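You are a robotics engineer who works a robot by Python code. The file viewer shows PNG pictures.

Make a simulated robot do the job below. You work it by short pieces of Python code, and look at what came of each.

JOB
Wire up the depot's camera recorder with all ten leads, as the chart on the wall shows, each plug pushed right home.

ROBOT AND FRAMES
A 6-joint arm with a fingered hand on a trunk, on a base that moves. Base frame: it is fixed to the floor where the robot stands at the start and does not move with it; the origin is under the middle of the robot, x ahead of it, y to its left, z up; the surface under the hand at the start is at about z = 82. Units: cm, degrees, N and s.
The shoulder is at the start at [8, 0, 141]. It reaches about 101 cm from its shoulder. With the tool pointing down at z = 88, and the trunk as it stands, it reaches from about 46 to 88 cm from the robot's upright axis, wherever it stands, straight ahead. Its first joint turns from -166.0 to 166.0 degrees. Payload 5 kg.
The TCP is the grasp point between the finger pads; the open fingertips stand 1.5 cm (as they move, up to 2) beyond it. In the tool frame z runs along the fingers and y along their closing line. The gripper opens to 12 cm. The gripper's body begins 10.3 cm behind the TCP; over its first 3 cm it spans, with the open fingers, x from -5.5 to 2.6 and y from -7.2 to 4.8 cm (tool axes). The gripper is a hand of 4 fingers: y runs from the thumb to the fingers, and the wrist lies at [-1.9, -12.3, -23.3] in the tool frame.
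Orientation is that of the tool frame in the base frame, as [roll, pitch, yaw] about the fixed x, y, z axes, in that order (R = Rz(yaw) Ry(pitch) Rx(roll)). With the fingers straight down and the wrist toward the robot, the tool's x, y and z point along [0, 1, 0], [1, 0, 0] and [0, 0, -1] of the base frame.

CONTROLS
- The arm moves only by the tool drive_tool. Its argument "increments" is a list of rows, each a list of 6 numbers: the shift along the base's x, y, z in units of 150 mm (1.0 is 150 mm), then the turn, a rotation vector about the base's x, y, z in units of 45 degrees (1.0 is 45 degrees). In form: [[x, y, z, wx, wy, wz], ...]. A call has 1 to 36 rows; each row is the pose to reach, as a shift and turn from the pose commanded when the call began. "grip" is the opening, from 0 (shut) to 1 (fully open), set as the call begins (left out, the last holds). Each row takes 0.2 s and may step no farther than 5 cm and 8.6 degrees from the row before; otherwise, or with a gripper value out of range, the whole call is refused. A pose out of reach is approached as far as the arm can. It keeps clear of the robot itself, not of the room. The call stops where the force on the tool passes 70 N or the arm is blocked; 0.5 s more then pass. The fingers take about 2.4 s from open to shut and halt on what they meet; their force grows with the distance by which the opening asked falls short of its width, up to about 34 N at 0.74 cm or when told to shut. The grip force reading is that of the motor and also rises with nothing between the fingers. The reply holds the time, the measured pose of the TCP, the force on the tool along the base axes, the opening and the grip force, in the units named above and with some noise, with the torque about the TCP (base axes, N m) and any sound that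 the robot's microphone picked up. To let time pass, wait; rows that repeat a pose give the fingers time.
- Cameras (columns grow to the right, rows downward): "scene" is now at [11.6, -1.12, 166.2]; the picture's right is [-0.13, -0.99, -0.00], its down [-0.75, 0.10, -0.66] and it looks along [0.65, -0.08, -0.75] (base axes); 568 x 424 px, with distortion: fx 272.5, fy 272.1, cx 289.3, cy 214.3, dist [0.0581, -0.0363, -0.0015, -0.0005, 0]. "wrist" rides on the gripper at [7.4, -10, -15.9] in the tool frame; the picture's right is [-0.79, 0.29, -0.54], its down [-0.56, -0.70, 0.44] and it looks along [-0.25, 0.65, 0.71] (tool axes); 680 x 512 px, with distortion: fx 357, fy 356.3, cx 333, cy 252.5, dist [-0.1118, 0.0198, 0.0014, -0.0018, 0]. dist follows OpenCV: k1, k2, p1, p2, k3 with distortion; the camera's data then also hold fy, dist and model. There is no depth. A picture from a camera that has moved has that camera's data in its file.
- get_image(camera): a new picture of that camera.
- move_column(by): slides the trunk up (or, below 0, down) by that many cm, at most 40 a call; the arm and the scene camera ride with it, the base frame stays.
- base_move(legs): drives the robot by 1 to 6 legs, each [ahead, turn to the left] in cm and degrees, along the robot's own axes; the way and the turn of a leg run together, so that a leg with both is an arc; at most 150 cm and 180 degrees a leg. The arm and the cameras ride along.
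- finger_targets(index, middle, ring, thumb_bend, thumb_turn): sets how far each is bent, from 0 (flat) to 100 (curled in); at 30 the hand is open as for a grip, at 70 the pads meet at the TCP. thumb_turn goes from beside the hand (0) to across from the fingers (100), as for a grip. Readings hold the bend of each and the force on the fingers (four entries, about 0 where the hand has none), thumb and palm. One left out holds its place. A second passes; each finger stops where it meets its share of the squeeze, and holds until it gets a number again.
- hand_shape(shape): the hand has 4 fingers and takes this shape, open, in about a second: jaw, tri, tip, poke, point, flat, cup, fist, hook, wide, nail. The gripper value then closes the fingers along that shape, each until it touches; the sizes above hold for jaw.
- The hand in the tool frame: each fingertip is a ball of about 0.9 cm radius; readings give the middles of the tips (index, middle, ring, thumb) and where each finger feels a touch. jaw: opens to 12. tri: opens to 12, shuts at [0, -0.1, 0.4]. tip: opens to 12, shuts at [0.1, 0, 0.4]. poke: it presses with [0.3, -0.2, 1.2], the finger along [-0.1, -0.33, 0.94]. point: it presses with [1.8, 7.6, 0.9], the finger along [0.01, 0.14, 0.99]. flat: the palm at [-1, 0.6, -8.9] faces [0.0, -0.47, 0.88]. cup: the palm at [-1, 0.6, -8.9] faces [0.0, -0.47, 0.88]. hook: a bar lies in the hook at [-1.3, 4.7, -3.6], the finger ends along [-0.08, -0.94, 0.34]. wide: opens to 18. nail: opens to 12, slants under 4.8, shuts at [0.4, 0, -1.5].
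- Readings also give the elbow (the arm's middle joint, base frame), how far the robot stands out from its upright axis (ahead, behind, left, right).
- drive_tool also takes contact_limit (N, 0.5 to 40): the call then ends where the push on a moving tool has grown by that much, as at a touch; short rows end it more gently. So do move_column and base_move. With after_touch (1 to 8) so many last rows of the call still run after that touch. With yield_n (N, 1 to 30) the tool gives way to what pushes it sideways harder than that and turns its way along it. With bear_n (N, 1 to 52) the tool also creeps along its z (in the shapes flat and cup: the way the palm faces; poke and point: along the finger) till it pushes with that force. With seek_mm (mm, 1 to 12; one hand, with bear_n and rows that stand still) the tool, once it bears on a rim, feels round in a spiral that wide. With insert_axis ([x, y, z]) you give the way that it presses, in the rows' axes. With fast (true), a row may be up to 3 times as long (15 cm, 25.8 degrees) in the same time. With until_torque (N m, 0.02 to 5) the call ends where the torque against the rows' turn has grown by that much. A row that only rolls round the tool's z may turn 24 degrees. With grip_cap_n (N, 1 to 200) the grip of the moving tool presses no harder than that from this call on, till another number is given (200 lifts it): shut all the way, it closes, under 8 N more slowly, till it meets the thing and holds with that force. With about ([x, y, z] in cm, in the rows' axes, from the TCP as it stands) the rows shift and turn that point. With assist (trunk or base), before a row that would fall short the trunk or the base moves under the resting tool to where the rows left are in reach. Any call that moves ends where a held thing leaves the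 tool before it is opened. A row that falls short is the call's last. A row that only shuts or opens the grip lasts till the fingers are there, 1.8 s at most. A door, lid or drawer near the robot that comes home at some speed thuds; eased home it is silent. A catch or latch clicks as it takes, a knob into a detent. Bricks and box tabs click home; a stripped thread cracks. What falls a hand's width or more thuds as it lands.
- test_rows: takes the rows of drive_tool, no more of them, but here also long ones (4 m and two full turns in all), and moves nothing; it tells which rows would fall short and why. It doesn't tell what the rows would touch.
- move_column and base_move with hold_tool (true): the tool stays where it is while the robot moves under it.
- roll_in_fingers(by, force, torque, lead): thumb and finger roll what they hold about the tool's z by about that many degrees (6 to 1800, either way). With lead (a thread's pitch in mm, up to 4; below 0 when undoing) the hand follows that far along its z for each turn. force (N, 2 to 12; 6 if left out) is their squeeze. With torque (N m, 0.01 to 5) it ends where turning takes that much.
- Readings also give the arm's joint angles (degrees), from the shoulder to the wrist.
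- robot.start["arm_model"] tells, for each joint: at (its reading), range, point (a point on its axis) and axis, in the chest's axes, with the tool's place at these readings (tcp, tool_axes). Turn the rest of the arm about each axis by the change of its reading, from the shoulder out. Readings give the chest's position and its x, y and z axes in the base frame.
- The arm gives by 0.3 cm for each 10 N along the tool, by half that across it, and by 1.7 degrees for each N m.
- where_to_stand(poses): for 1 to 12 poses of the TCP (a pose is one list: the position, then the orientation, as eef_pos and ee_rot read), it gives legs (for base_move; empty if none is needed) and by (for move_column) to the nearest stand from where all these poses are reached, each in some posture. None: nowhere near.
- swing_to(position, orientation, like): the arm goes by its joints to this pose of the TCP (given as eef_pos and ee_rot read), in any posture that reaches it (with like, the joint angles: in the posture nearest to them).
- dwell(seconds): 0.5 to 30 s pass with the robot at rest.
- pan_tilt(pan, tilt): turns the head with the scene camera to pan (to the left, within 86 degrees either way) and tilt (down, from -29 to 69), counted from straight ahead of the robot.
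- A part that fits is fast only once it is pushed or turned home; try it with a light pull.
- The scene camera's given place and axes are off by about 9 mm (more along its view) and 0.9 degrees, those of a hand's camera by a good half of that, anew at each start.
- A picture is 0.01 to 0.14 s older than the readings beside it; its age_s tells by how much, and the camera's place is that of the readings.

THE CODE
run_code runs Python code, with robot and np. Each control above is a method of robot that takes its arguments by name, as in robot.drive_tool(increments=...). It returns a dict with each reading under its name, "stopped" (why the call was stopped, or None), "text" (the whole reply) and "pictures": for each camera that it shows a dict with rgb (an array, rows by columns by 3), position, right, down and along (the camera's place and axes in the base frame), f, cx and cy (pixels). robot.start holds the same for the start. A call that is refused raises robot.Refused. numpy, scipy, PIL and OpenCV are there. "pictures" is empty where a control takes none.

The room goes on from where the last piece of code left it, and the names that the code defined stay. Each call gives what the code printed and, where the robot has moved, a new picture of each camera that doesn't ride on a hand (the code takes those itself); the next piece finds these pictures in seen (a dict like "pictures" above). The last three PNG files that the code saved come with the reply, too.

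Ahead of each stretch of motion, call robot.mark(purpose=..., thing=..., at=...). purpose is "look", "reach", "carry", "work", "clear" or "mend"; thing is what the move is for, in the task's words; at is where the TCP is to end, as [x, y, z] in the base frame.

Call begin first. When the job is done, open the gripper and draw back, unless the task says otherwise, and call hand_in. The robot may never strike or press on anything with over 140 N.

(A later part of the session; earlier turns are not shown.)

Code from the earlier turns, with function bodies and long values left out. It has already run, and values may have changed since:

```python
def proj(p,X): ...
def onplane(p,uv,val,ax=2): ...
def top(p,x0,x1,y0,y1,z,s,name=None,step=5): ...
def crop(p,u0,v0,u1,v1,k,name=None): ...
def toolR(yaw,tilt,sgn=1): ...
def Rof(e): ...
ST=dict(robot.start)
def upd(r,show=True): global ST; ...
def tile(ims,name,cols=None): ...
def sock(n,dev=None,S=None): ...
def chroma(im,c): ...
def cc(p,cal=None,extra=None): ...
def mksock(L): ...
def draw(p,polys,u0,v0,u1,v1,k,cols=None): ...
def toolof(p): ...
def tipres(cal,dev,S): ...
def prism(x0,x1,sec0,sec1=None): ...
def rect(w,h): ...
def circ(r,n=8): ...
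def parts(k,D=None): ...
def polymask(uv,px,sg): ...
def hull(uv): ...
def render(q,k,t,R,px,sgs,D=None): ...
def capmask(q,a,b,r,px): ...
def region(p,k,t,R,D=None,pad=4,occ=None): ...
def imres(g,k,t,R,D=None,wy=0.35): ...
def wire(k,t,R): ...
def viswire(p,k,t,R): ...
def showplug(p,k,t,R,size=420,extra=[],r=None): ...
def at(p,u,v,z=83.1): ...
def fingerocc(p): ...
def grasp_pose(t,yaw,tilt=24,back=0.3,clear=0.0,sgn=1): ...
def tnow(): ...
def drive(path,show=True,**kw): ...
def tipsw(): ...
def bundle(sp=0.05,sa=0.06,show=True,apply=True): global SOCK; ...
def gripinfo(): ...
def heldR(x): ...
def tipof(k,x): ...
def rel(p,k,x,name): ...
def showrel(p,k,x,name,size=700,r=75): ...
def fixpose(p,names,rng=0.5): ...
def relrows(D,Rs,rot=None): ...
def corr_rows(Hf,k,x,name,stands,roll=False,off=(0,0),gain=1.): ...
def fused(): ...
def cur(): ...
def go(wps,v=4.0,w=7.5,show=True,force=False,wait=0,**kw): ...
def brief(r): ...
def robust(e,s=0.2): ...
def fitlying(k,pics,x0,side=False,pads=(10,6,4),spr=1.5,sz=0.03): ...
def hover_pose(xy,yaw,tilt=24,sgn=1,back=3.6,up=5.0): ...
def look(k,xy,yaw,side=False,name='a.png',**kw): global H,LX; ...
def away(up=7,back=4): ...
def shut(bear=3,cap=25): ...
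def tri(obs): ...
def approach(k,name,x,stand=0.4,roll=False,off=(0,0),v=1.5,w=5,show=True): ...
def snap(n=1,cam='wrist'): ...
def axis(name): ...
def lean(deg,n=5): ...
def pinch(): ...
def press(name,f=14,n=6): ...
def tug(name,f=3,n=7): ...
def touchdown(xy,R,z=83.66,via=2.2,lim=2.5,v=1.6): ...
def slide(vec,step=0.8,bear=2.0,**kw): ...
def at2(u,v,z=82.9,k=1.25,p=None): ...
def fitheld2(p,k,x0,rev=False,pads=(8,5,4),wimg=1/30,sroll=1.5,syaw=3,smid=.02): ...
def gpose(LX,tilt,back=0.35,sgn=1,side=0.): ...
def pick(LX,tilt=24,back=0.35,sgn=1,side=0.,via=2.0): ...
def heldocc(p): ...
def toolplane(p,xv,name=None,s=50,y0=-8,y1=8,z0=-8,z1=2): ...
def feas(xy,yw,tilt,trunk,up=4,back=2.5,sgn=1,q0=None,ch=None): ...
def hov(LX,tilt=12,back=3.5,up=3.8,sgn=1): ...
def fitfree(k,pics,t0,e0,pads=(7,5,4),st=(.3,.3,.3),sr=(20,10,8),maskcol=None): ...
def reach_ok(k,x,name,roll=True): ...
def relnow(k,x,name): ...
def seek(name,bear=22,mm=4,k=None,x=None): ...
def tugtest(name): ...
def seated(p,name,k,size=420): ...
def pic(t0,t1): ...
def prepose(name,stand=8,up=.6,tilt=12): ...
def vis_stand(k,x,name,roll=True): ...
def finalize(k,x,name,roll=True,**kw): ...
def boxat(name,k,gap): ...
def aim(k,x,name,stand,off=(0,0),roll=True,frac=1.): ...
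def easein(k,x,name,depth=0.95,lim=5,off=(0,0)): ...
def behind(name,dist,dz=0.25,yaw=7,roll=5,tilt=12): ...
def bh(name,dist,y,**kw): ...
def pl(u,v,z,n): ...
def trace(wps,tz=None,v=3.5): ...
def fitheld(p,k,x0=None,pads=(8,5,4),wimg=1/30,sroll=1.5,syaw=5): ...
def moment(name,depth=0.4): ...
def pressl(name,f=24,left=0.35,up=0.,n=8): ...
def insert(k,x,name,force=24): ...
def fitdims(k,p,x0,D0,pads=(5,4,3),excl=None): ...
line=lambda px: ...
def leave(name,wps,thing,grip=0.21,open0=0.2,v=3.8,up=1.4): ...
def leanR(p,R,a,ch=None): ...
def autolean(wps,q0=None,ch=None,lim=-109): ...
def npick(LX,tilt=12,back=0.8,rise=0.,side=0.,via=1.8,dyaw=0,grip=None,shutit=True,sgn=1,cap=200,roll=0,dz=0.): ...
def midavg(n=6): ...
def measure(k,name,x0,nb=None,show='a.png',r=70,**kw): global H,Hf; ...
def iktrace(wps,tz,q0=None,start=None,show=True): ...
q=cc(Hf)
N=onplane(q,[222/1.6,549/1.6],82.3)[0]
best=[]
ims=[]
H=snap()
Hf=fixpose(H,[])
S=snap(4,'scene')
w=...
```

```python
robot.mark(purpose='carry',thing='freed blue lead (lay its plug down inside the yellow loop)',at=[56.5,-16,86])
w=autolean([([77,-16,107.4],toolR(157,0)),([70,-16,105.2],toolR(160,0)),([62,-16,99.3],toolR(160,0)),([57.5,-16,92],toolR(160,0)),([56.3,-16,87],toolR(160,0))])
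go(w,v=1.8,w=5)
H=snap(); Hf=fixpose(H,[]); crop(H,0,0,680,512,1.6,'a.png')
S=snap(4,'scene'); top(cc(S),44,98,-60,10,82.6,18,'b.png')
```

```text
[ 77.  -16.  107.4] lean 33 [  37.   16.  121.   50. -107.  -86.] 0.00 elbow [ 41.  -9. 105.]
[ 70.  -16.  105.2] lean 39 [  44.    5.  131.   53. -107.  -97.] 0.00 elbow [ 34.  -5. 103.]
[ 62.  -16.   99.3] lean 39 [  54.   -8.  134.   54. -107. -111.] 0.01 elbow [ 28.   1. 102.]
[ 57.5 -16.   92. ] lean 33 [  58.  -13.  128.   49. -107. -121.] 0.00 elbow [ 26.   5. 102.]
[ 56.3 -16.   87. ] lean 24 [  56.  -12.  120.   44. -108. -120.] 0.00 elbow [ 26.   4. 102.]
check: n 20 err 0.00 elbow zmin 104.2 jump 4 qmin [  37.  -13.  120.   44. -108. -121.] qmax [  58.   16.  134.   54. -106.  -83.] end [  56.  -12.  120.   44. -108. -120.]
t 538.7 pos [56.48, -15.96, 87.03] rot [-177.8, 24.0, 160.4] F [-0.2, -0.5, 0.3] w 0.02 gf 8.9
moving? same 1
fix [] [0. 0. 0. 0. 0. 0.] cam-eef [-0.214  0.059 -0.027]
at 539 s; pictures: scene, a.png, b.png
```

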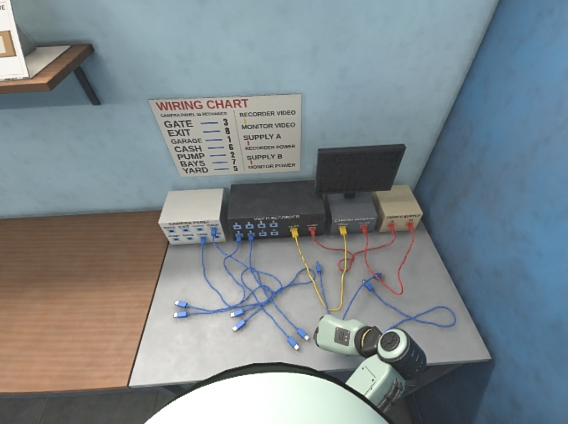

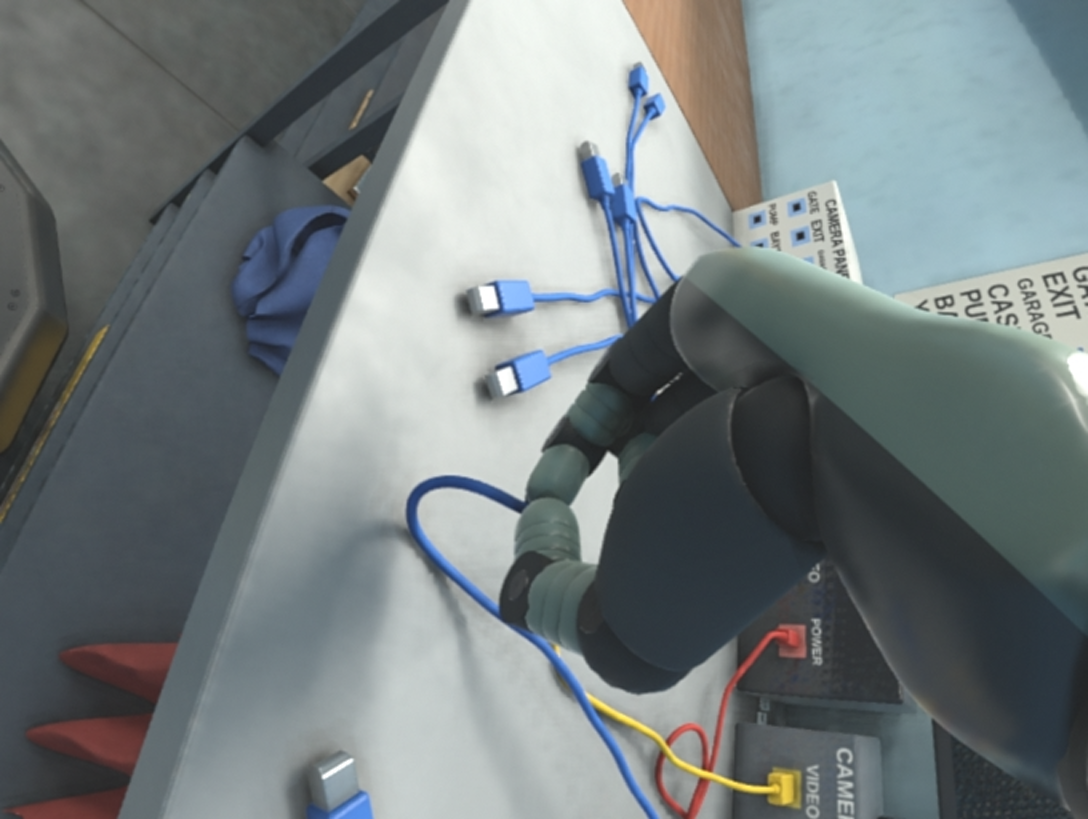

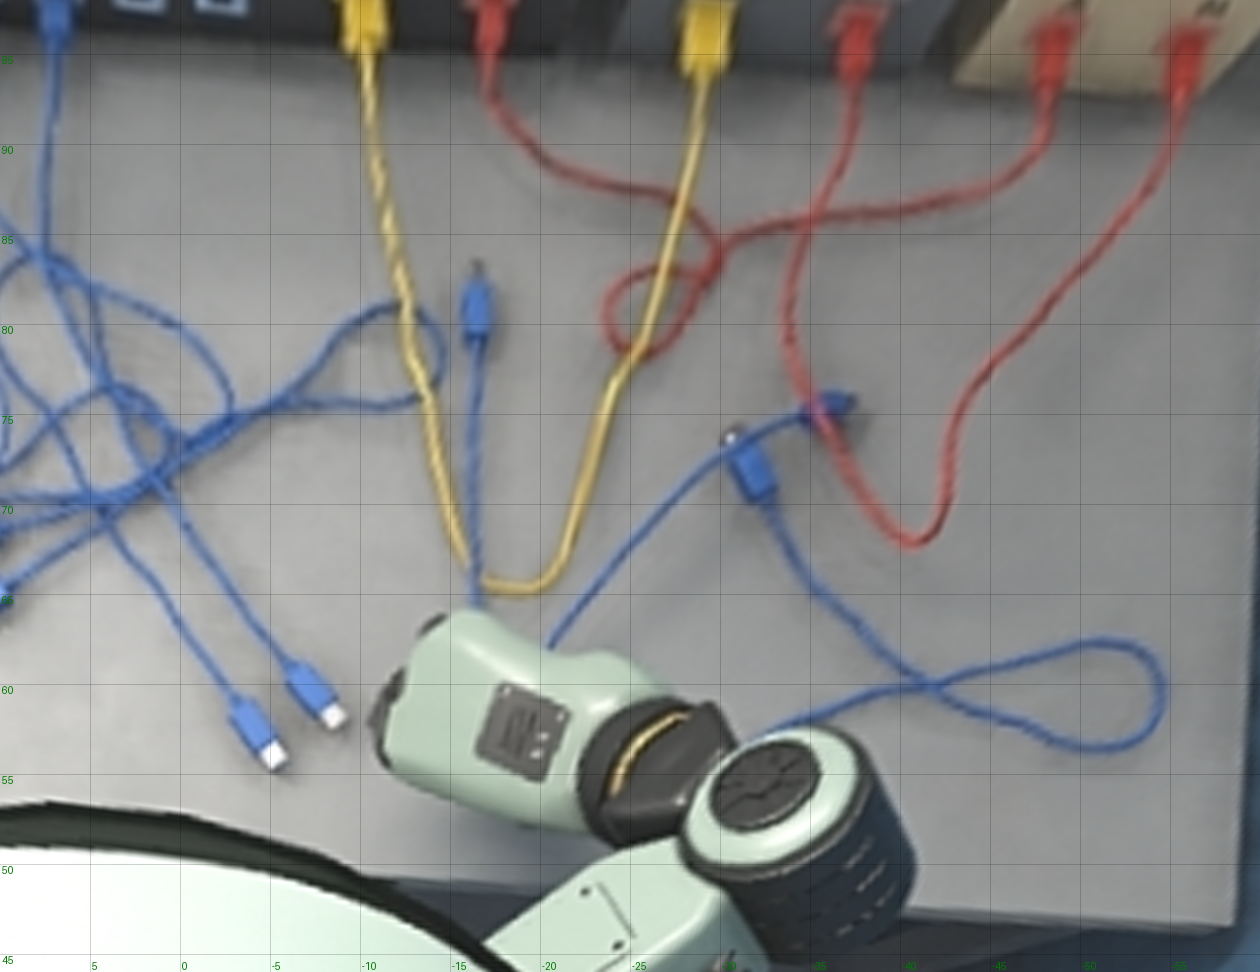

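```python
t,R=cur()
robot.mark(purpose='clear',thing='freed blue lead',at=[56,-14,84.3])
go([(np.array([56,-13.8,84.2]),R)],v=1.3,contact_limit=3)
upd(robot.drive_tool(increments=[[0]*6]*2,grip=0.16))
S=snap(3,'scene'); top(cc(S),44,98,-60,10,82.6,12,'b.png')
L0=np.array([80.6,-16.4,0.]); hp,hR=hov(L0,12,back=3.3,up=4.4); t,R=cur()
w=autolean([(t+[.5,0,3.5],toolR(155,0)),([62,-16,90],toolR(110,6)),([71,-17,89],toolR(40,12)),(hp,hR)])
robot.mark(purpose='reach',thing='plug of the BAYS lead',at=[float(v) for v in hp])
go(w,v=3.5,w=8,grip=0.21)
LX=look('b',L0[:2],L0[2],spr=4)
S=snap(4,'scene'); top(cc(S),44,98,-60,10,82.6,18,'b.png')
```

```text
check: n 4 err 0.01 elbow zmin 999.0 jump 2 qmin [  54.  -15.  119.   43. -107. -122.] qmax [  55.  -12.  120.   43. -103. -120.] end [  54.  -15.  119.   43. -103. -122.]
t 540.4 pos [56.15, -13.89, 84.33] rot [-177.8, 24.0, 160.4] F [1.5, 0.5, -0.2] w 0.02 gf 8.2
t 541.6 pos [56.12, -13.72, 84.4] rot [-177.8, 24.1, 160.4] F [-0.8, 0.1, -0.5] w 1.91 gf 0.2 | mean force [0.12, 0.1, -0.03]
[ 56.5 -13.8  87.9] lean 21 [  54.  -13.  122.   45. -107. -111.] 0.00 elbow [ 26.   4. 102.]
[ 62. -16.  90.] lean 0 [  46.   -4.  119.   37. -101.  -53.] 0.00 elbow [ 30.  -1. 102.]
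[ 71. -17.  89.] lean 0 [ 22.  -8. 120.  -8. -74.  31.] 0.00 elbow [ 27.   1. 102.]
[ 76.9 -16.4  86. ] lean 0 [  5.   5. 101. -36. -90.  83.] 0.00 elbow [ 37.  -1. 103.]
check: n 23 err 0.00 elbow zmin 999.0 jump 11 qmin [   5.  -14.  101.  -36. -107. -117.] qmax [ 54.   5. 123.  45. -74.  83.] end [  5.   5. 101. -36. -90.  83.]
t 546.7 pos [76.88, -16.4, 86.23] rot [179.9, -12.1, -0.1] F [0.5, 0.6, 0.8] w 2.46 gf 0.1
fix [] [0. 0. 0. 0. 0. 0.] cam-eef [-0.013  0.009 -0.19 ]
lying [ 80.913 -16.484   8.523   0.007   1.248  16.33 ] rms 4.2
at 547 s; pictures: scene, a.png, b.png
```

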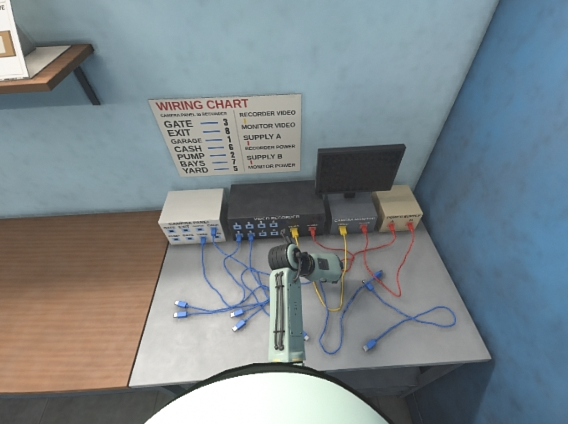

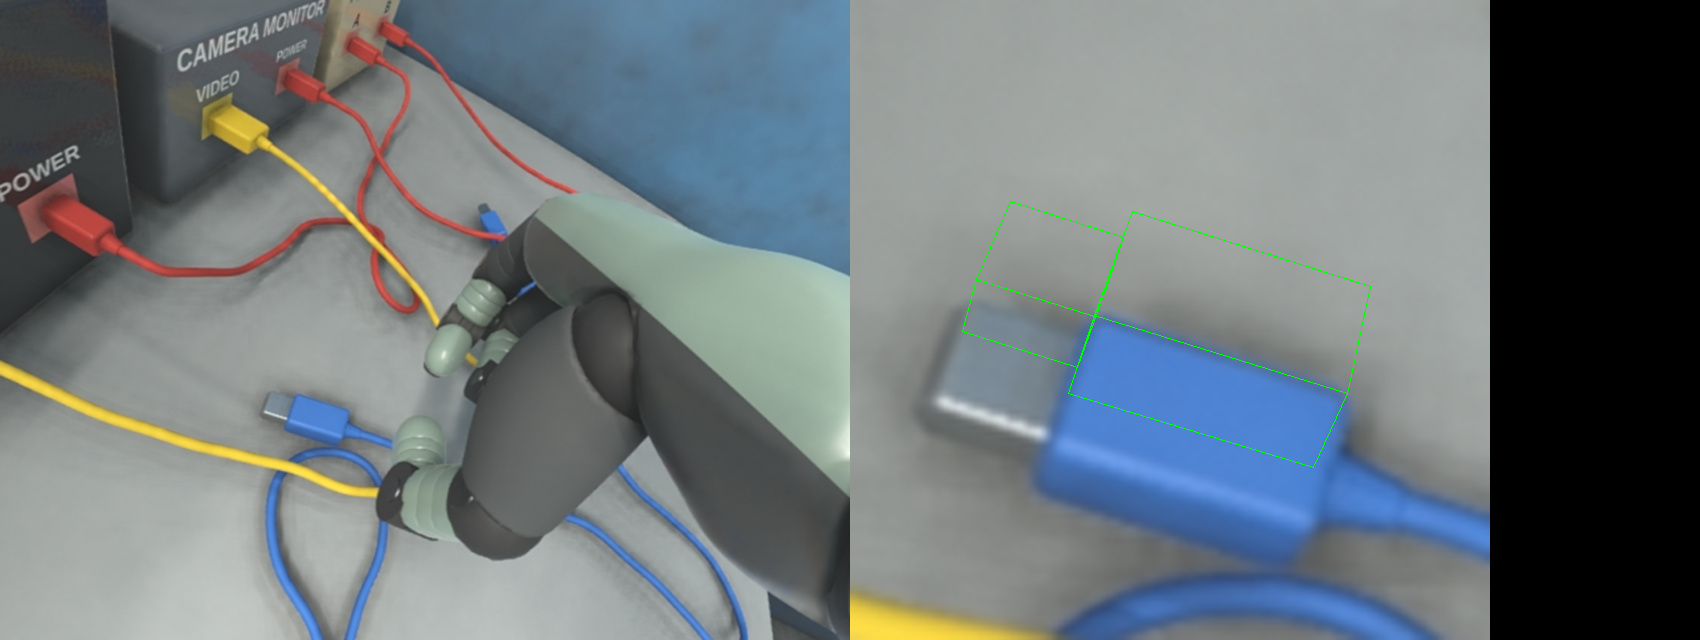

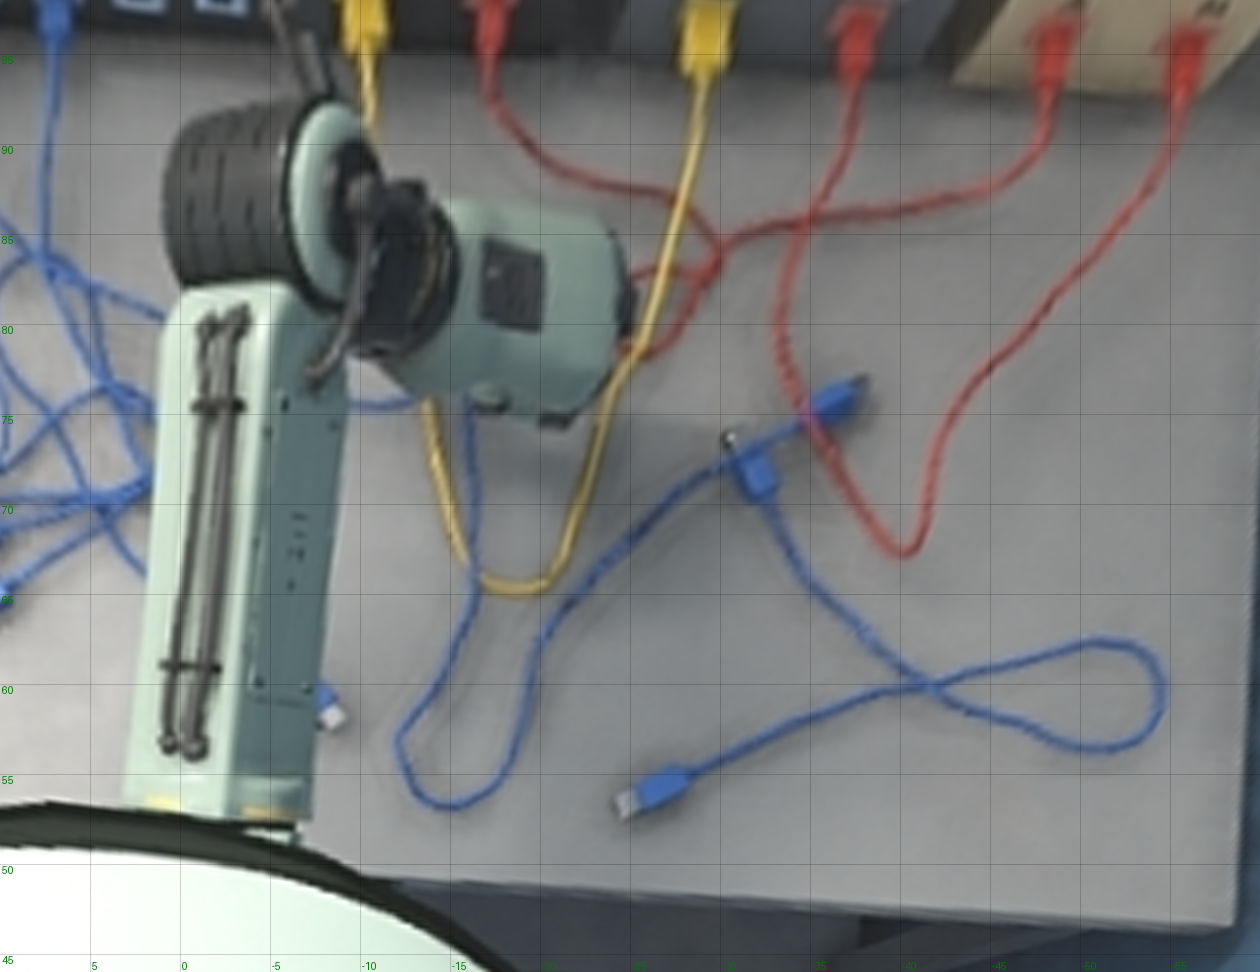

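```python
LX=look('b',[81.2,-15.3],8)
robot.mark(purpose='reach',thing='plug of the BAYS lead',at=[float(v) for v in gpose(LX,12,.75)[0]])
ok=npick(LX,12,back=0.72,roll=9,grip=0.19,via=2.0,shutit=False)
t,R=cur(); print(t+R@np.array(ST['fingertips'][0]), t+R@np.array(ST['fingertips'][3]),ST.get('touch'))
H=snap(); crop(H,200,200,480,460,4,'b.png')
```

```text
moving? same 1
fix [] [0. 0. 0. 0. 0. 0.] cam-eef [-0.013  0.009 -0.19 ]
lying [ 80.752 -15.273   9.112   0.005  -1.857  -3.276] rms 3.4
t 550.2 pos [79.84, -15.25, 81.72] rot [-170.9, -11.8, 7.5] F [0.5, 1.1, -0.5] w 2.36 gf 0.1 | touch [[-0.11, 2.42, -0.68], None, None, None] | STOP stopped in row 8: the force on the tool changed by as much as was asked; the commanded pos
off [-0.081 -0.167 -0.006]
[ 80.318 -17.533  82.902] [ 79.522 -13.478  83.802] [[-0.11, 2.42, -0.68], None, None, None]
moving? same 2
at 550 s; pictures: scene, a.png, b.png
```

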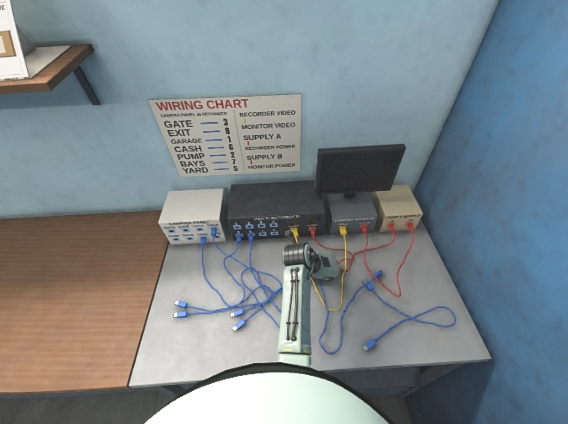

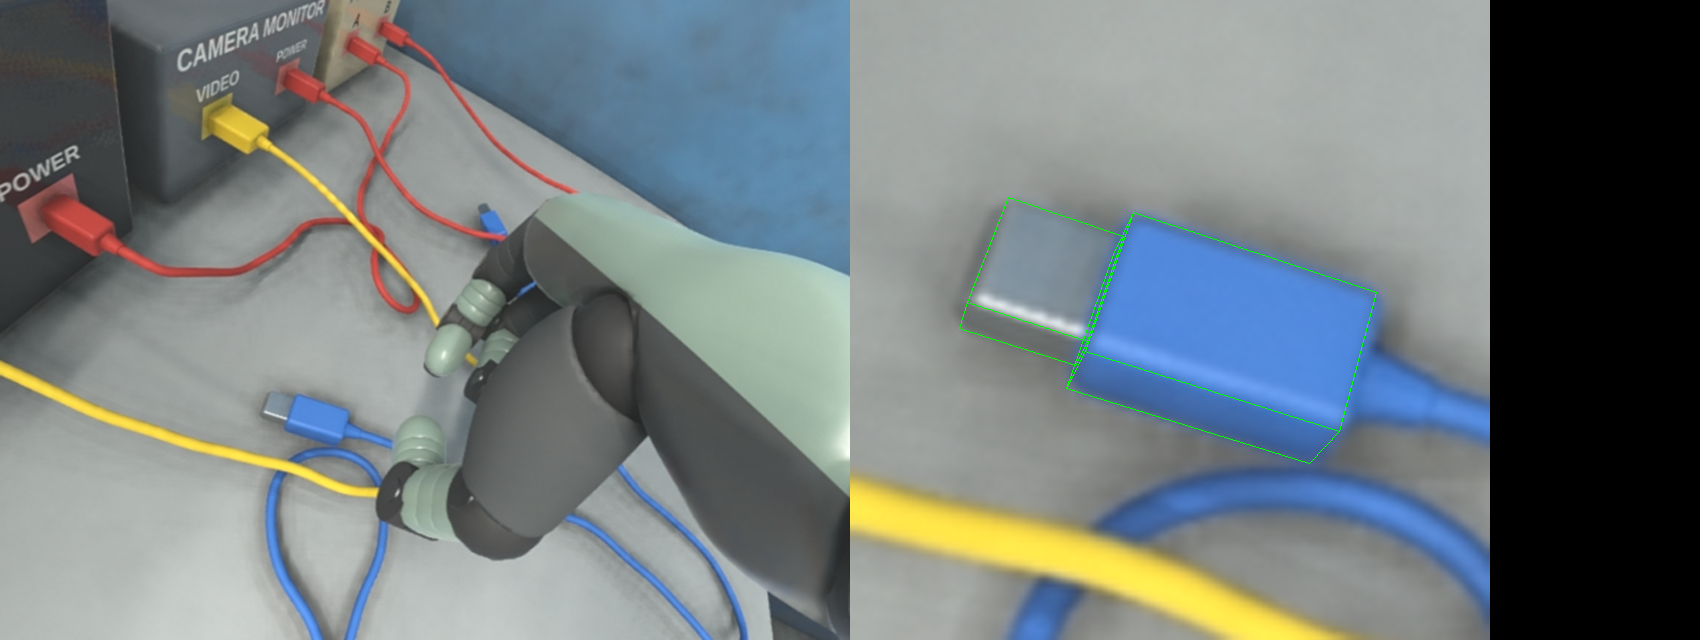

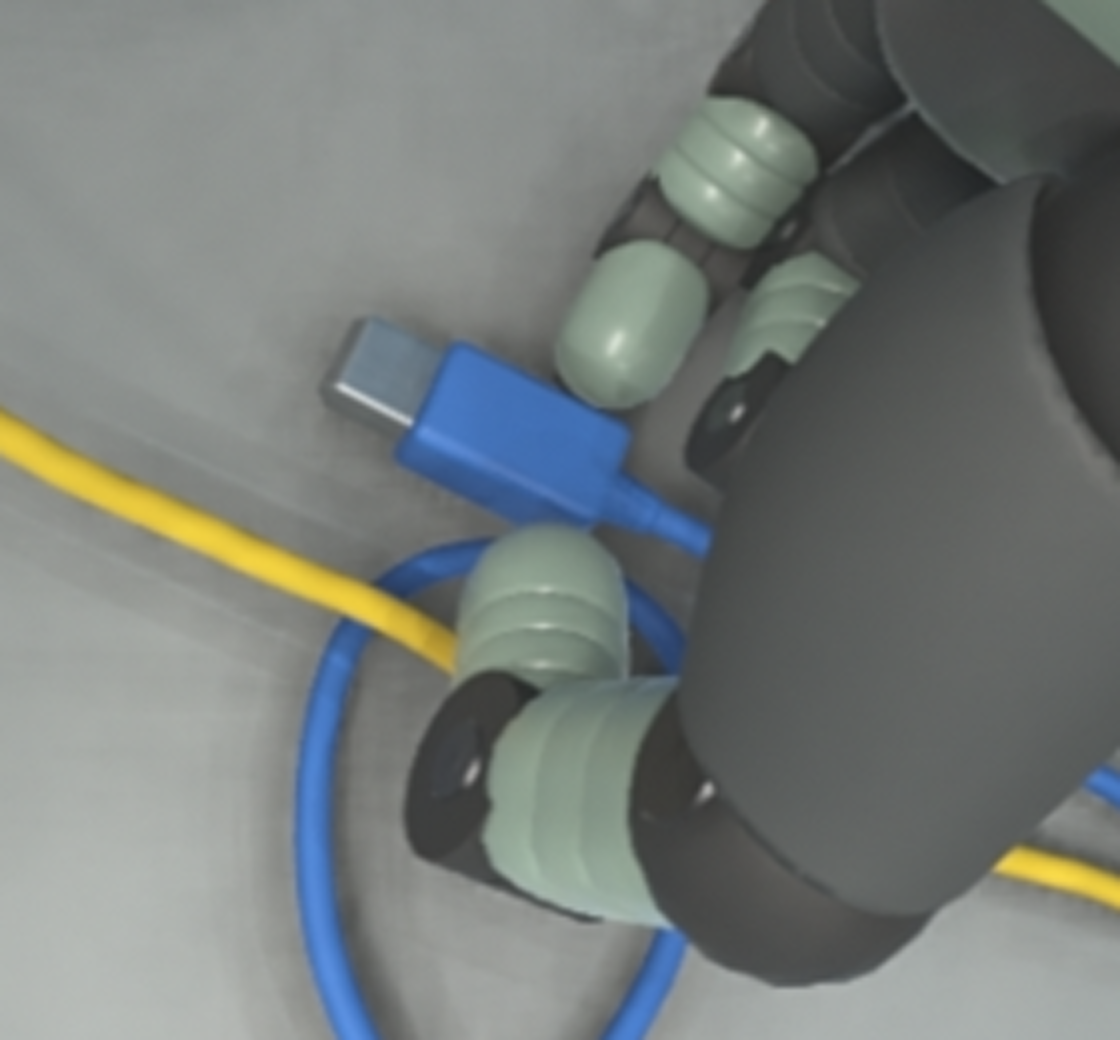

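```python
upd(robot.drive_tool(increments=[[0]*6]*4,grip=0,grip_cap_n=200,bear_n=2.5,insert_axis=[0,0,-1])); print(ST['fingertips'][0],ST['fingertips'][3])
H=snap(); crop(H,200,200,480,460,3,'b.png')
t,R=cur(); c,Rs=sock('7'); Rb=Rs@Rof([8,0,0])@toolR(0,12); pp=c-7.5*Rs[:,0]+[0,0,.9]-Rb@[.37,0,-1.53]
robot.mark(purpose='carry',thing='blue lead plug to recorder socket 7',at=[float(v) for v in pp])
go([(t+[0,-.3,2.5],R),(t+[3,7,8],R),(pp+[0,0,7],Rb)],v=2.4)
upd(robot.move_column(by=-7))
x=measure('b','7',[1.1,-.1,-.7,-12,2,-7],nb=['7','8','3','4'],syaw=6,sroll=8)
print(ST['fingertips'][0],ST['fingertips'][3])
```

```text
t 552.5 pos [79.84, -15.05, 81.82] rot [-170.9, -11.8, 7.5] F [0.2, 0.8, 2.1] w 0.82 gf 33.9 | mean force [-0.42, 0.43, 3.25] | touch [[0.12, 0.73, -0.88], None, None, [0.02, -0.9, -1.1]]
[0.54, 1.29, -1.48] [0.26, -1.58, -1.68]
check: n 12 err 0.00 elbow zmin 103.2 jump 4 qmin [ -13.    8.   83.  -32. -105.   72.] qmax [ 10.  26. 100. -23. -83. 101.] end [ -13.   26.   83.  -32. -105.  101.]
t 555.3 pos [88.62, 2.96, 91.68] rot [-171.7, -11.9, -5.1] F [0.0, -0.2, -0.1] w 0.75 gf 34.1 | touch [[0.06, 0.66, -0.97], None, None, [-0.02, -0.9, -1.16]]
t 556.7 pos [88.55, 2.91, 84.85] rot [-171.7, -12.0, -5.0] F [1.0, 1.2, 0.2] w 0.75 gf 33.5 | touch [[0.1, 0.75, -0.88], None, None, [-0.15, -0.98, -1.12]]
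moving? same 2
fix ['7', '8', '3'] [-0.017  0.019 -0.014  0.009  0.006  0.   ] cam-eef [ 0.038 -0.16   0.04 ]
mid [ 0.02 -0.11 -1.02] held [  1.047  -0.179  -0.671 -13.48    3.449   4.418] dims [2.65 1.52 1.23 1.22] rms 2.5 | tip rel [-4.289  0.466  0.221] ang [12.613  0.66   3.616]
[0.51, 1.33, -1.25] [0.26, -1.58, -1.68]
at 557 s; pictures: scene, b.png, a.png
```

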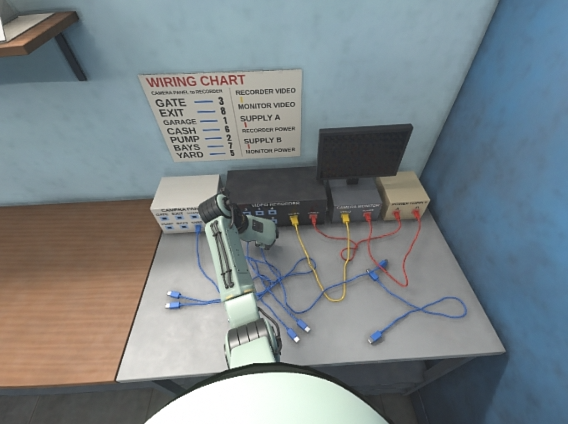

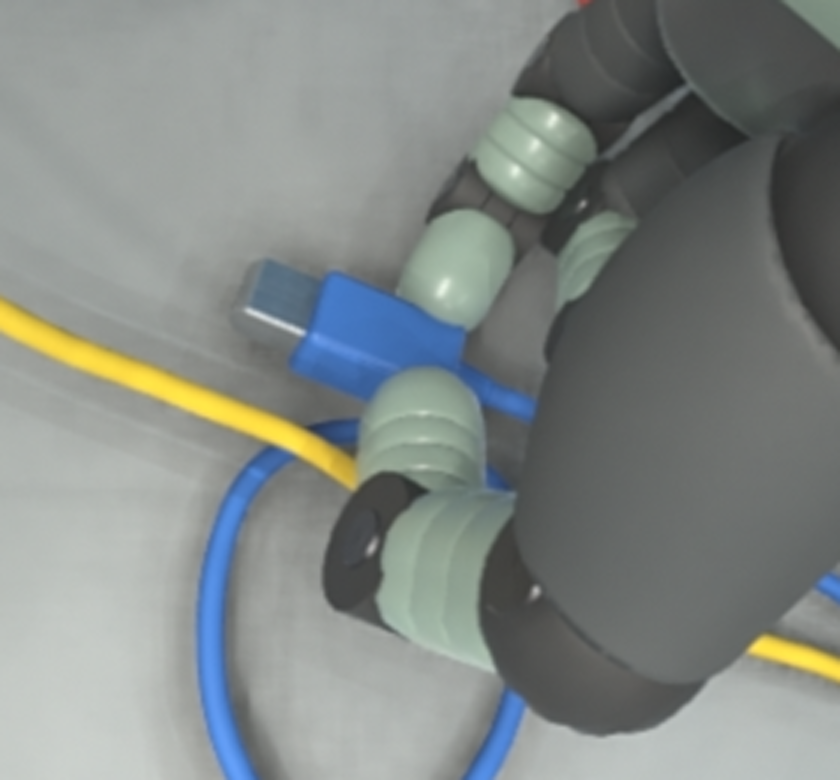

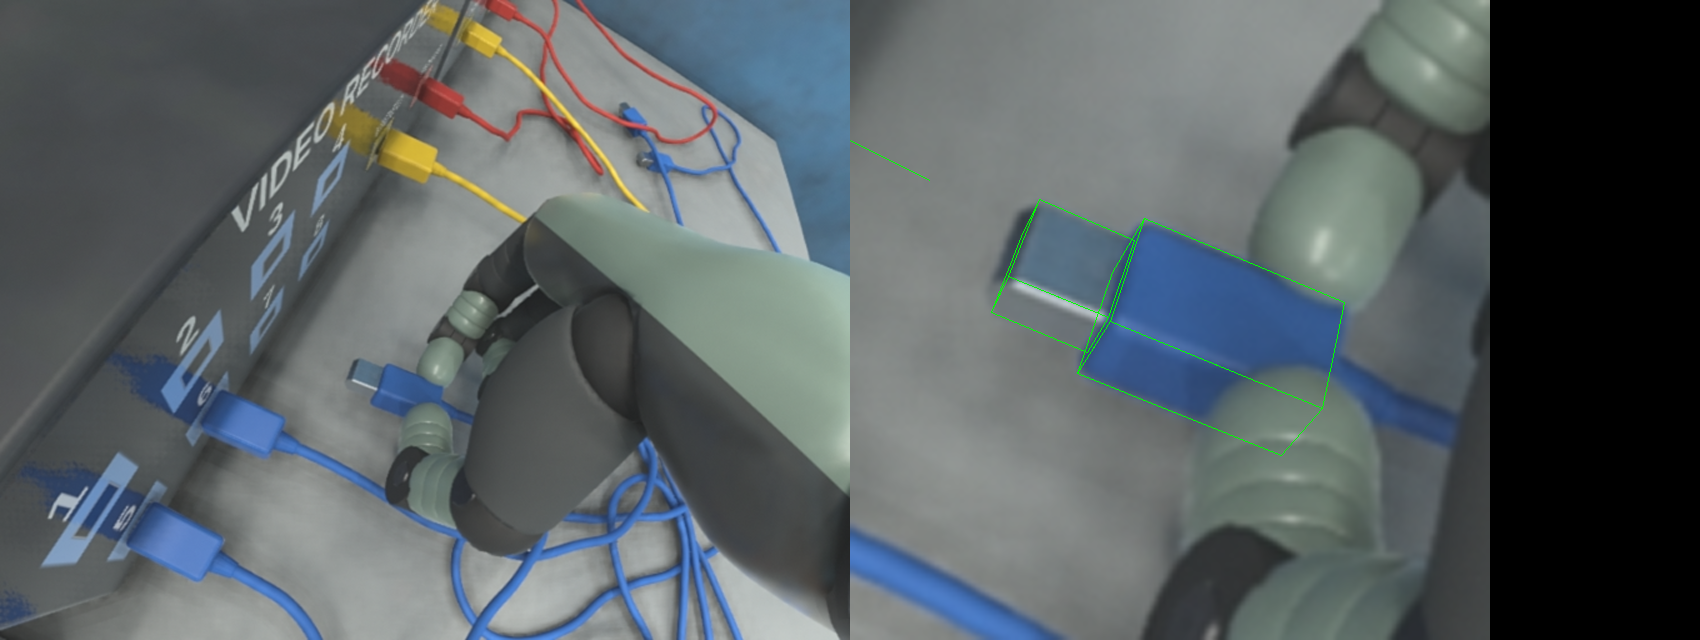

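```python
x[5]=2.0; DRES=[6.5,0,0]
assert reach_ok('b',x,'7')
robot.mark(purpose='work',thing='blue lead plug into recorder socket 7',at=[float(v) for v in aim('b',x,'7',-1.2)[0]])
d=easein('b',x,'7',lim=4,off=(-.1,-.1))
print(moment('7'),ST.get('touch'),ST['finger forces'])
H=snap(); crop(H,220,230,440,430,4.5,'a.png')
```

```text
deep reach [-13.  37.  64. -35. -99. 108.] 0.00
t 560.2 pos [92.92, 2.14, 84.51] rot [-175.5, -13.2, -8.0] F [-0.6, -0.2, -0.4] w 0.78 gf 34.2 | touch [[0.14, 0.71, -0.94], None, None, [-0.09, -0.85, -1.13]] | STOP stopped in row 13: the force on the tool changed by as much as was asked; the commanded po
now [ 0.081 -0.135 -0.146] [0.0, 0.0, 0.02]
(array([-0.587, -0.235, -0.4  ]), array([-0.002, -0.009,  0.028])) [[0.14, 0.71, -0.94], None, None, [-0.09, -0.85, -1.13]] [29.8, 0.0, 0.1, 0.0, 29.7, 0.1]
at 560 s; pictures: scene, a.png
```

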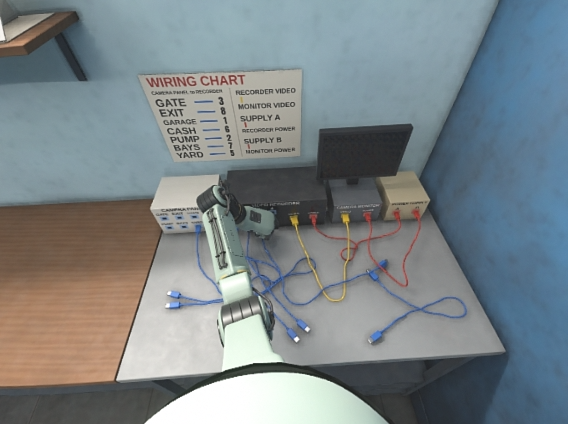

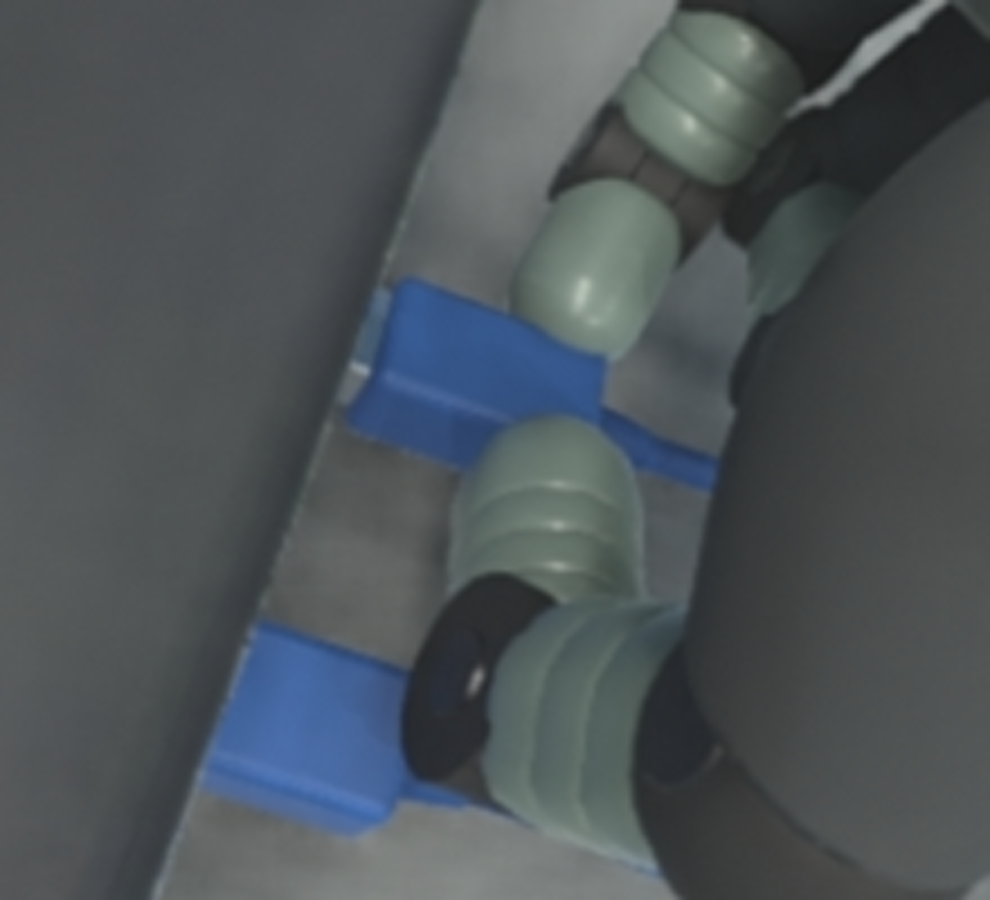

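```python
r=seek('7',24,3,'b',x)
print(relnow('b',x,'7'),r.get('heard'),moment('7'),ST['fingertips'][0],ST['fingertips'][3])
H=snap(); crop(H,220,230,440,430,4.5,'a.png')
```

```text
t 577.2 pos [93.91, 1.76, 84.92] rot [-179.3, -11.9, -6.1] F [-11.1, 0.8, -1.3] w 0.61 gf 33.6 | mean force [-7.49, 0.06, 0.64] | touch [[0.17, 0.78, -0.99], None, None, [0.05, -0.79, -1.28]] | the tool went since the first touch [0.94, -0.22, 0.49]
[ 1.153 -0.314  0.183] None (array([-11.128,   0.154,  -1.3  ]), array([-0.022, -0.147, -0.067])) [0.51, 1.33, -1.25] [-0.27, -1.49, -1.74]
at 577 s; pictures: scene, a.png
```

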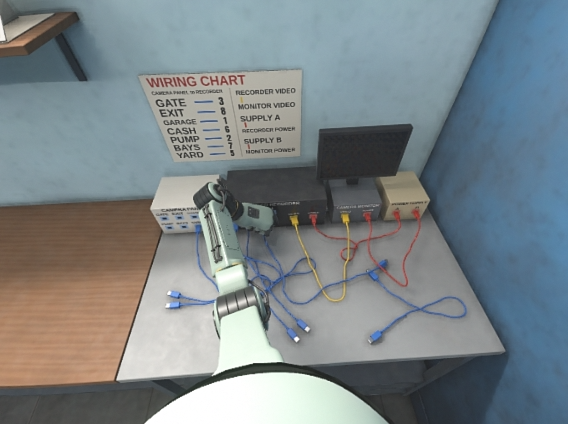

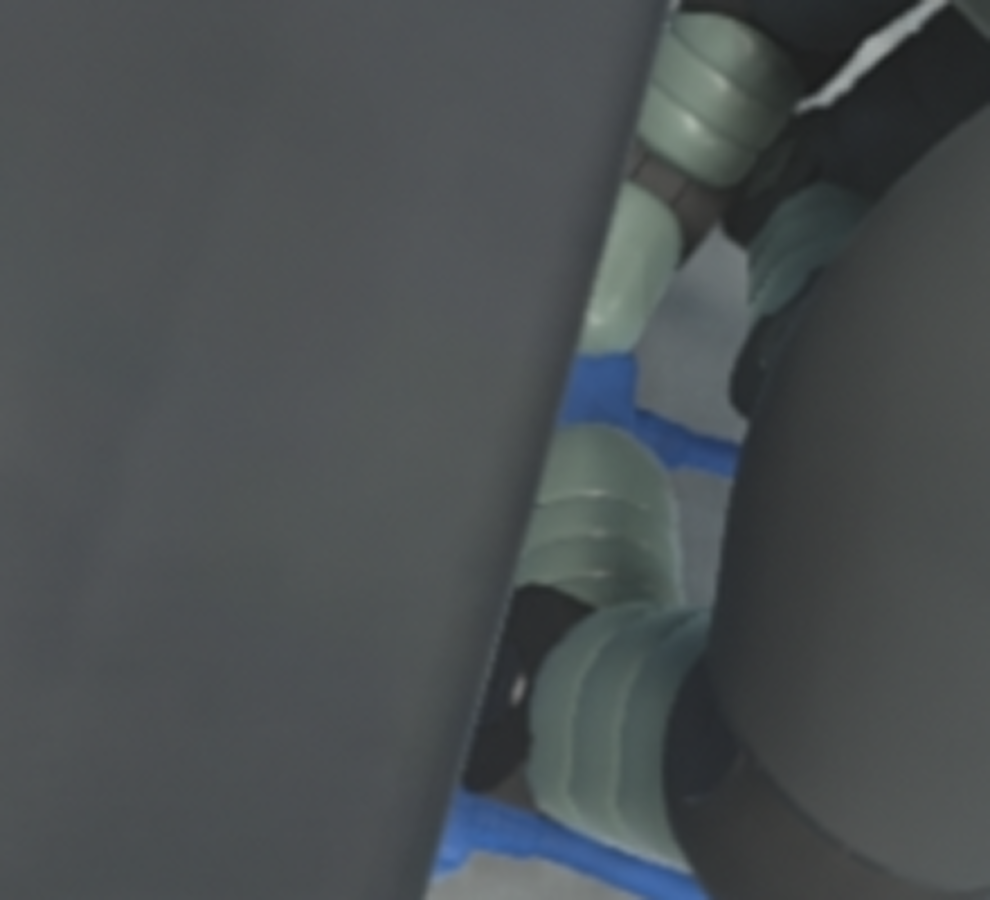

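```python
c,Rs=sock('7')
robot.mark(purpose='work',thing='blue lead plug into recorder socket 7',at=[90.5,2.2,86.3])
upd(robot.drive_tool(increments=relrows([[0,.05,-.03],[0,.1,-.06]]+[[0,.12,-.08]]*3,Rs),bear_n=2,insert_axis=axis('7')))
upd(robot.drive_tool(increments=relrows([[-.05,-.05,.1],[-.1,-.1,.25]],Rs),grip=0.16))
t,R=cur(); p1,R1=bh('7',5.3,0,dz=1.9,yaw=0,roll=7)
go([(t+Rs@[-.6,-.1,1.0],R),(p1,R1)],v=1.4)
H=snap(); Hf=fixpose(H,['8','3','4']); 
tile([seated(Hf,'7','b',512),seated(Hf,'6','b',512)],'a.png')
q=cc(Hf); u,v=proj(q,c).astype(int); crop(H,u-40,v-50,u+100,v+110,6,'b.png')
```

```text
t 578.5 pos [93.79, 1.93, 84.8] rot [-179.2, -12.2, -6.2] F [-1.3, -1.1, -0.2] w 0.61 gf 34.0 | mean force [-3.58, -2.02, 0.49] | touch [[0.18, 0.81, -1.12], None, None, [0.03, -0.77, -1.43]]
t 579.5 pos [93.8, 1.95, 85.13] rot [-179.2, -11.8, -6.1] F [-0.3, 0.1, 0.9] w 1.17 gf 0.0
check: n 4 err 0.01 elbow zmin 102.4 jump 5 qmin [ -14.   30.   67.  -39. -104.  101.] qmax [ -13.   35.   79.  -33. -102.  105.] end [ -13.   30.   79.  -33. -104.  101.]
t 580.9 pos [90.89, 2.7, 85.74] rot [-172.9, -12.1, -4.8] F [0.3, -0.3, 0.2] w 2.02 gf 0.0
moving? same 1
fix [] [0. 0. 0. 0. 0. 0.] cam-eef [ 0.086 -0.003  0.028]
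7 gap 0.67 [-0.04   0.016 -4.48   0.494  4.707]
6 gap 0.12 [ 0.024 -0.02  -2.155  1.493  0.6  ]
at 581 s; pictures: scene, a.png, b.png
```

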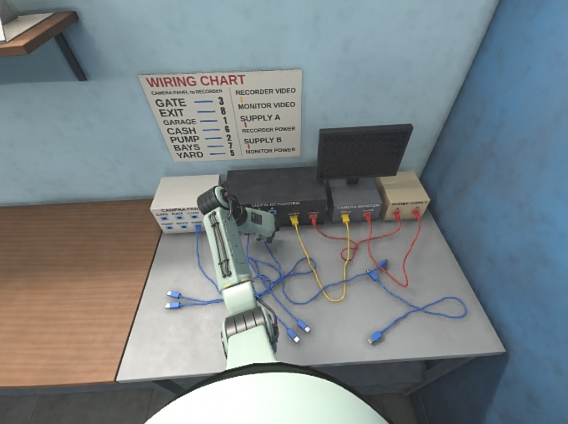

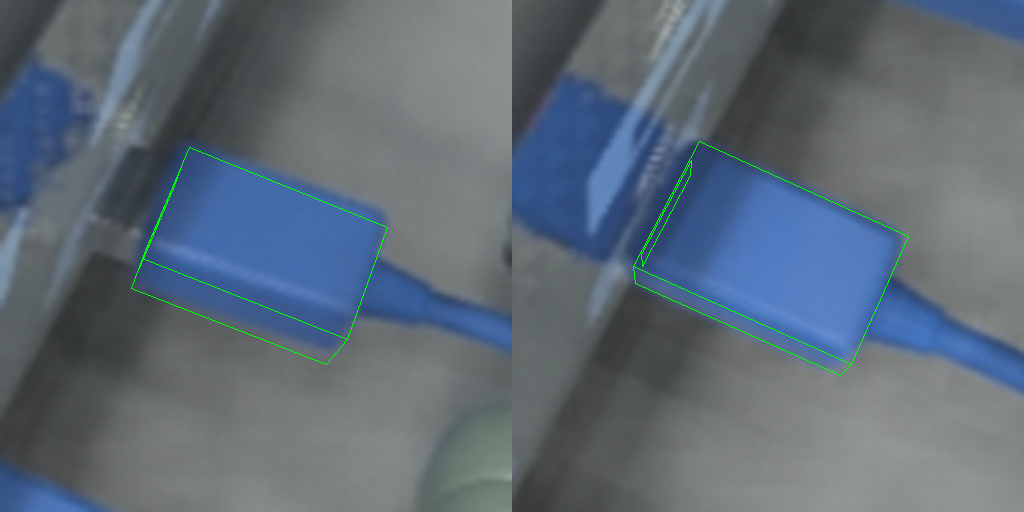

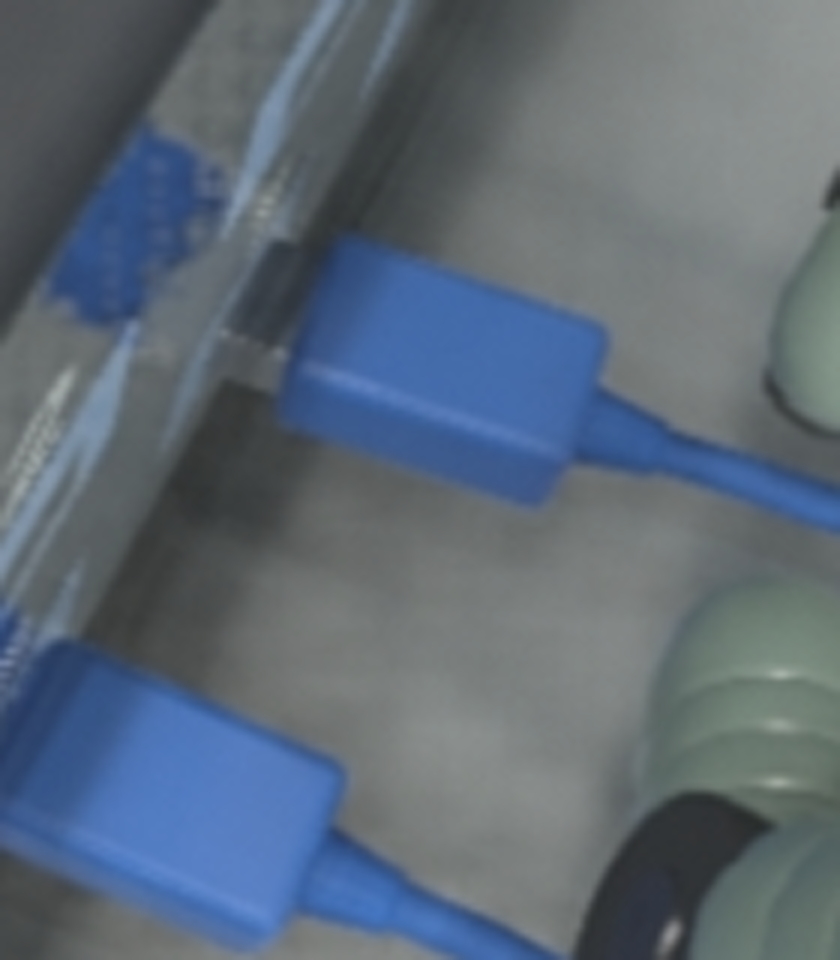

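```python
def bootpush(name,gap,y,left,roll=7,f=26,dz=.1):
    c,Rs=sock(name); p1,R1=bh(name,gap+2.63+1.1,y,dz=dz,yaw=0,roll=roll)
    robot.mark(purpose='work',thing='blue lead plug into socket '+name,at=[float(v) for v in p1+Rs[:,0]*(gap+.3)])
    go([(p1+[-.1,0,.9],R1),(p1,R1)],v=1.0,grip=0.09,contact_limit=3,show=False); print('off',cur()[0]-p1)
    upd(robot.drive_tool(increments=relrows([[.15,0,0],[.3,0,0],[.32,0,0],[.32,0,0]],Rs),grip=0,grip_cap_n=12))
    rows=relrows([[0,left*min(1,(i+1)/6),0] for i in range(11)],Rs)
    r=upd(robot.drive_tool(increments=rows,bear_n=f,insert_axis=axis(name))); print(moment(name),ST['fingertips'][0],ST['fingertips'][3]); return r.get('heard')
hd=bootpush('7',.67,-.5,.85)
H=snap(); crop(H,220,230,440,430,4.5,'a.png')
```

```text
off [-0.041  0.008  0.05 ]
t 583.7 pos [91.79, 2.01, 83.93] rot [-172.9, -12.0, -4.8] F [-3.4, 0.5, 0.9] w 0.01 gf 11.3 | touch [[0.71, 0.22, -1.6], None, None, [0.69, -0.24, -1.63]]
t 586.1 pos [92.78, 2.63, 83.85] rot [-172.9, -12.0, -5.4] F [-25.4, -1.3, -0.1] w 0.01 gf 11.6 | mean force [-23.34, -2.33, 0.18] | touch [[1.03, 0.71, -1.35], None, None, [0.38, -0.19, -1.67]] | heard snap
(array([-25.282,  -2.774,  -0.1  ]), array([-0.004,  0.037, -0.065])) [0.59, 0.89, -1.41] [0.09, -1.03, -1.73]
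moving? same 2
at 586 s; pictures: scene, a.png
```

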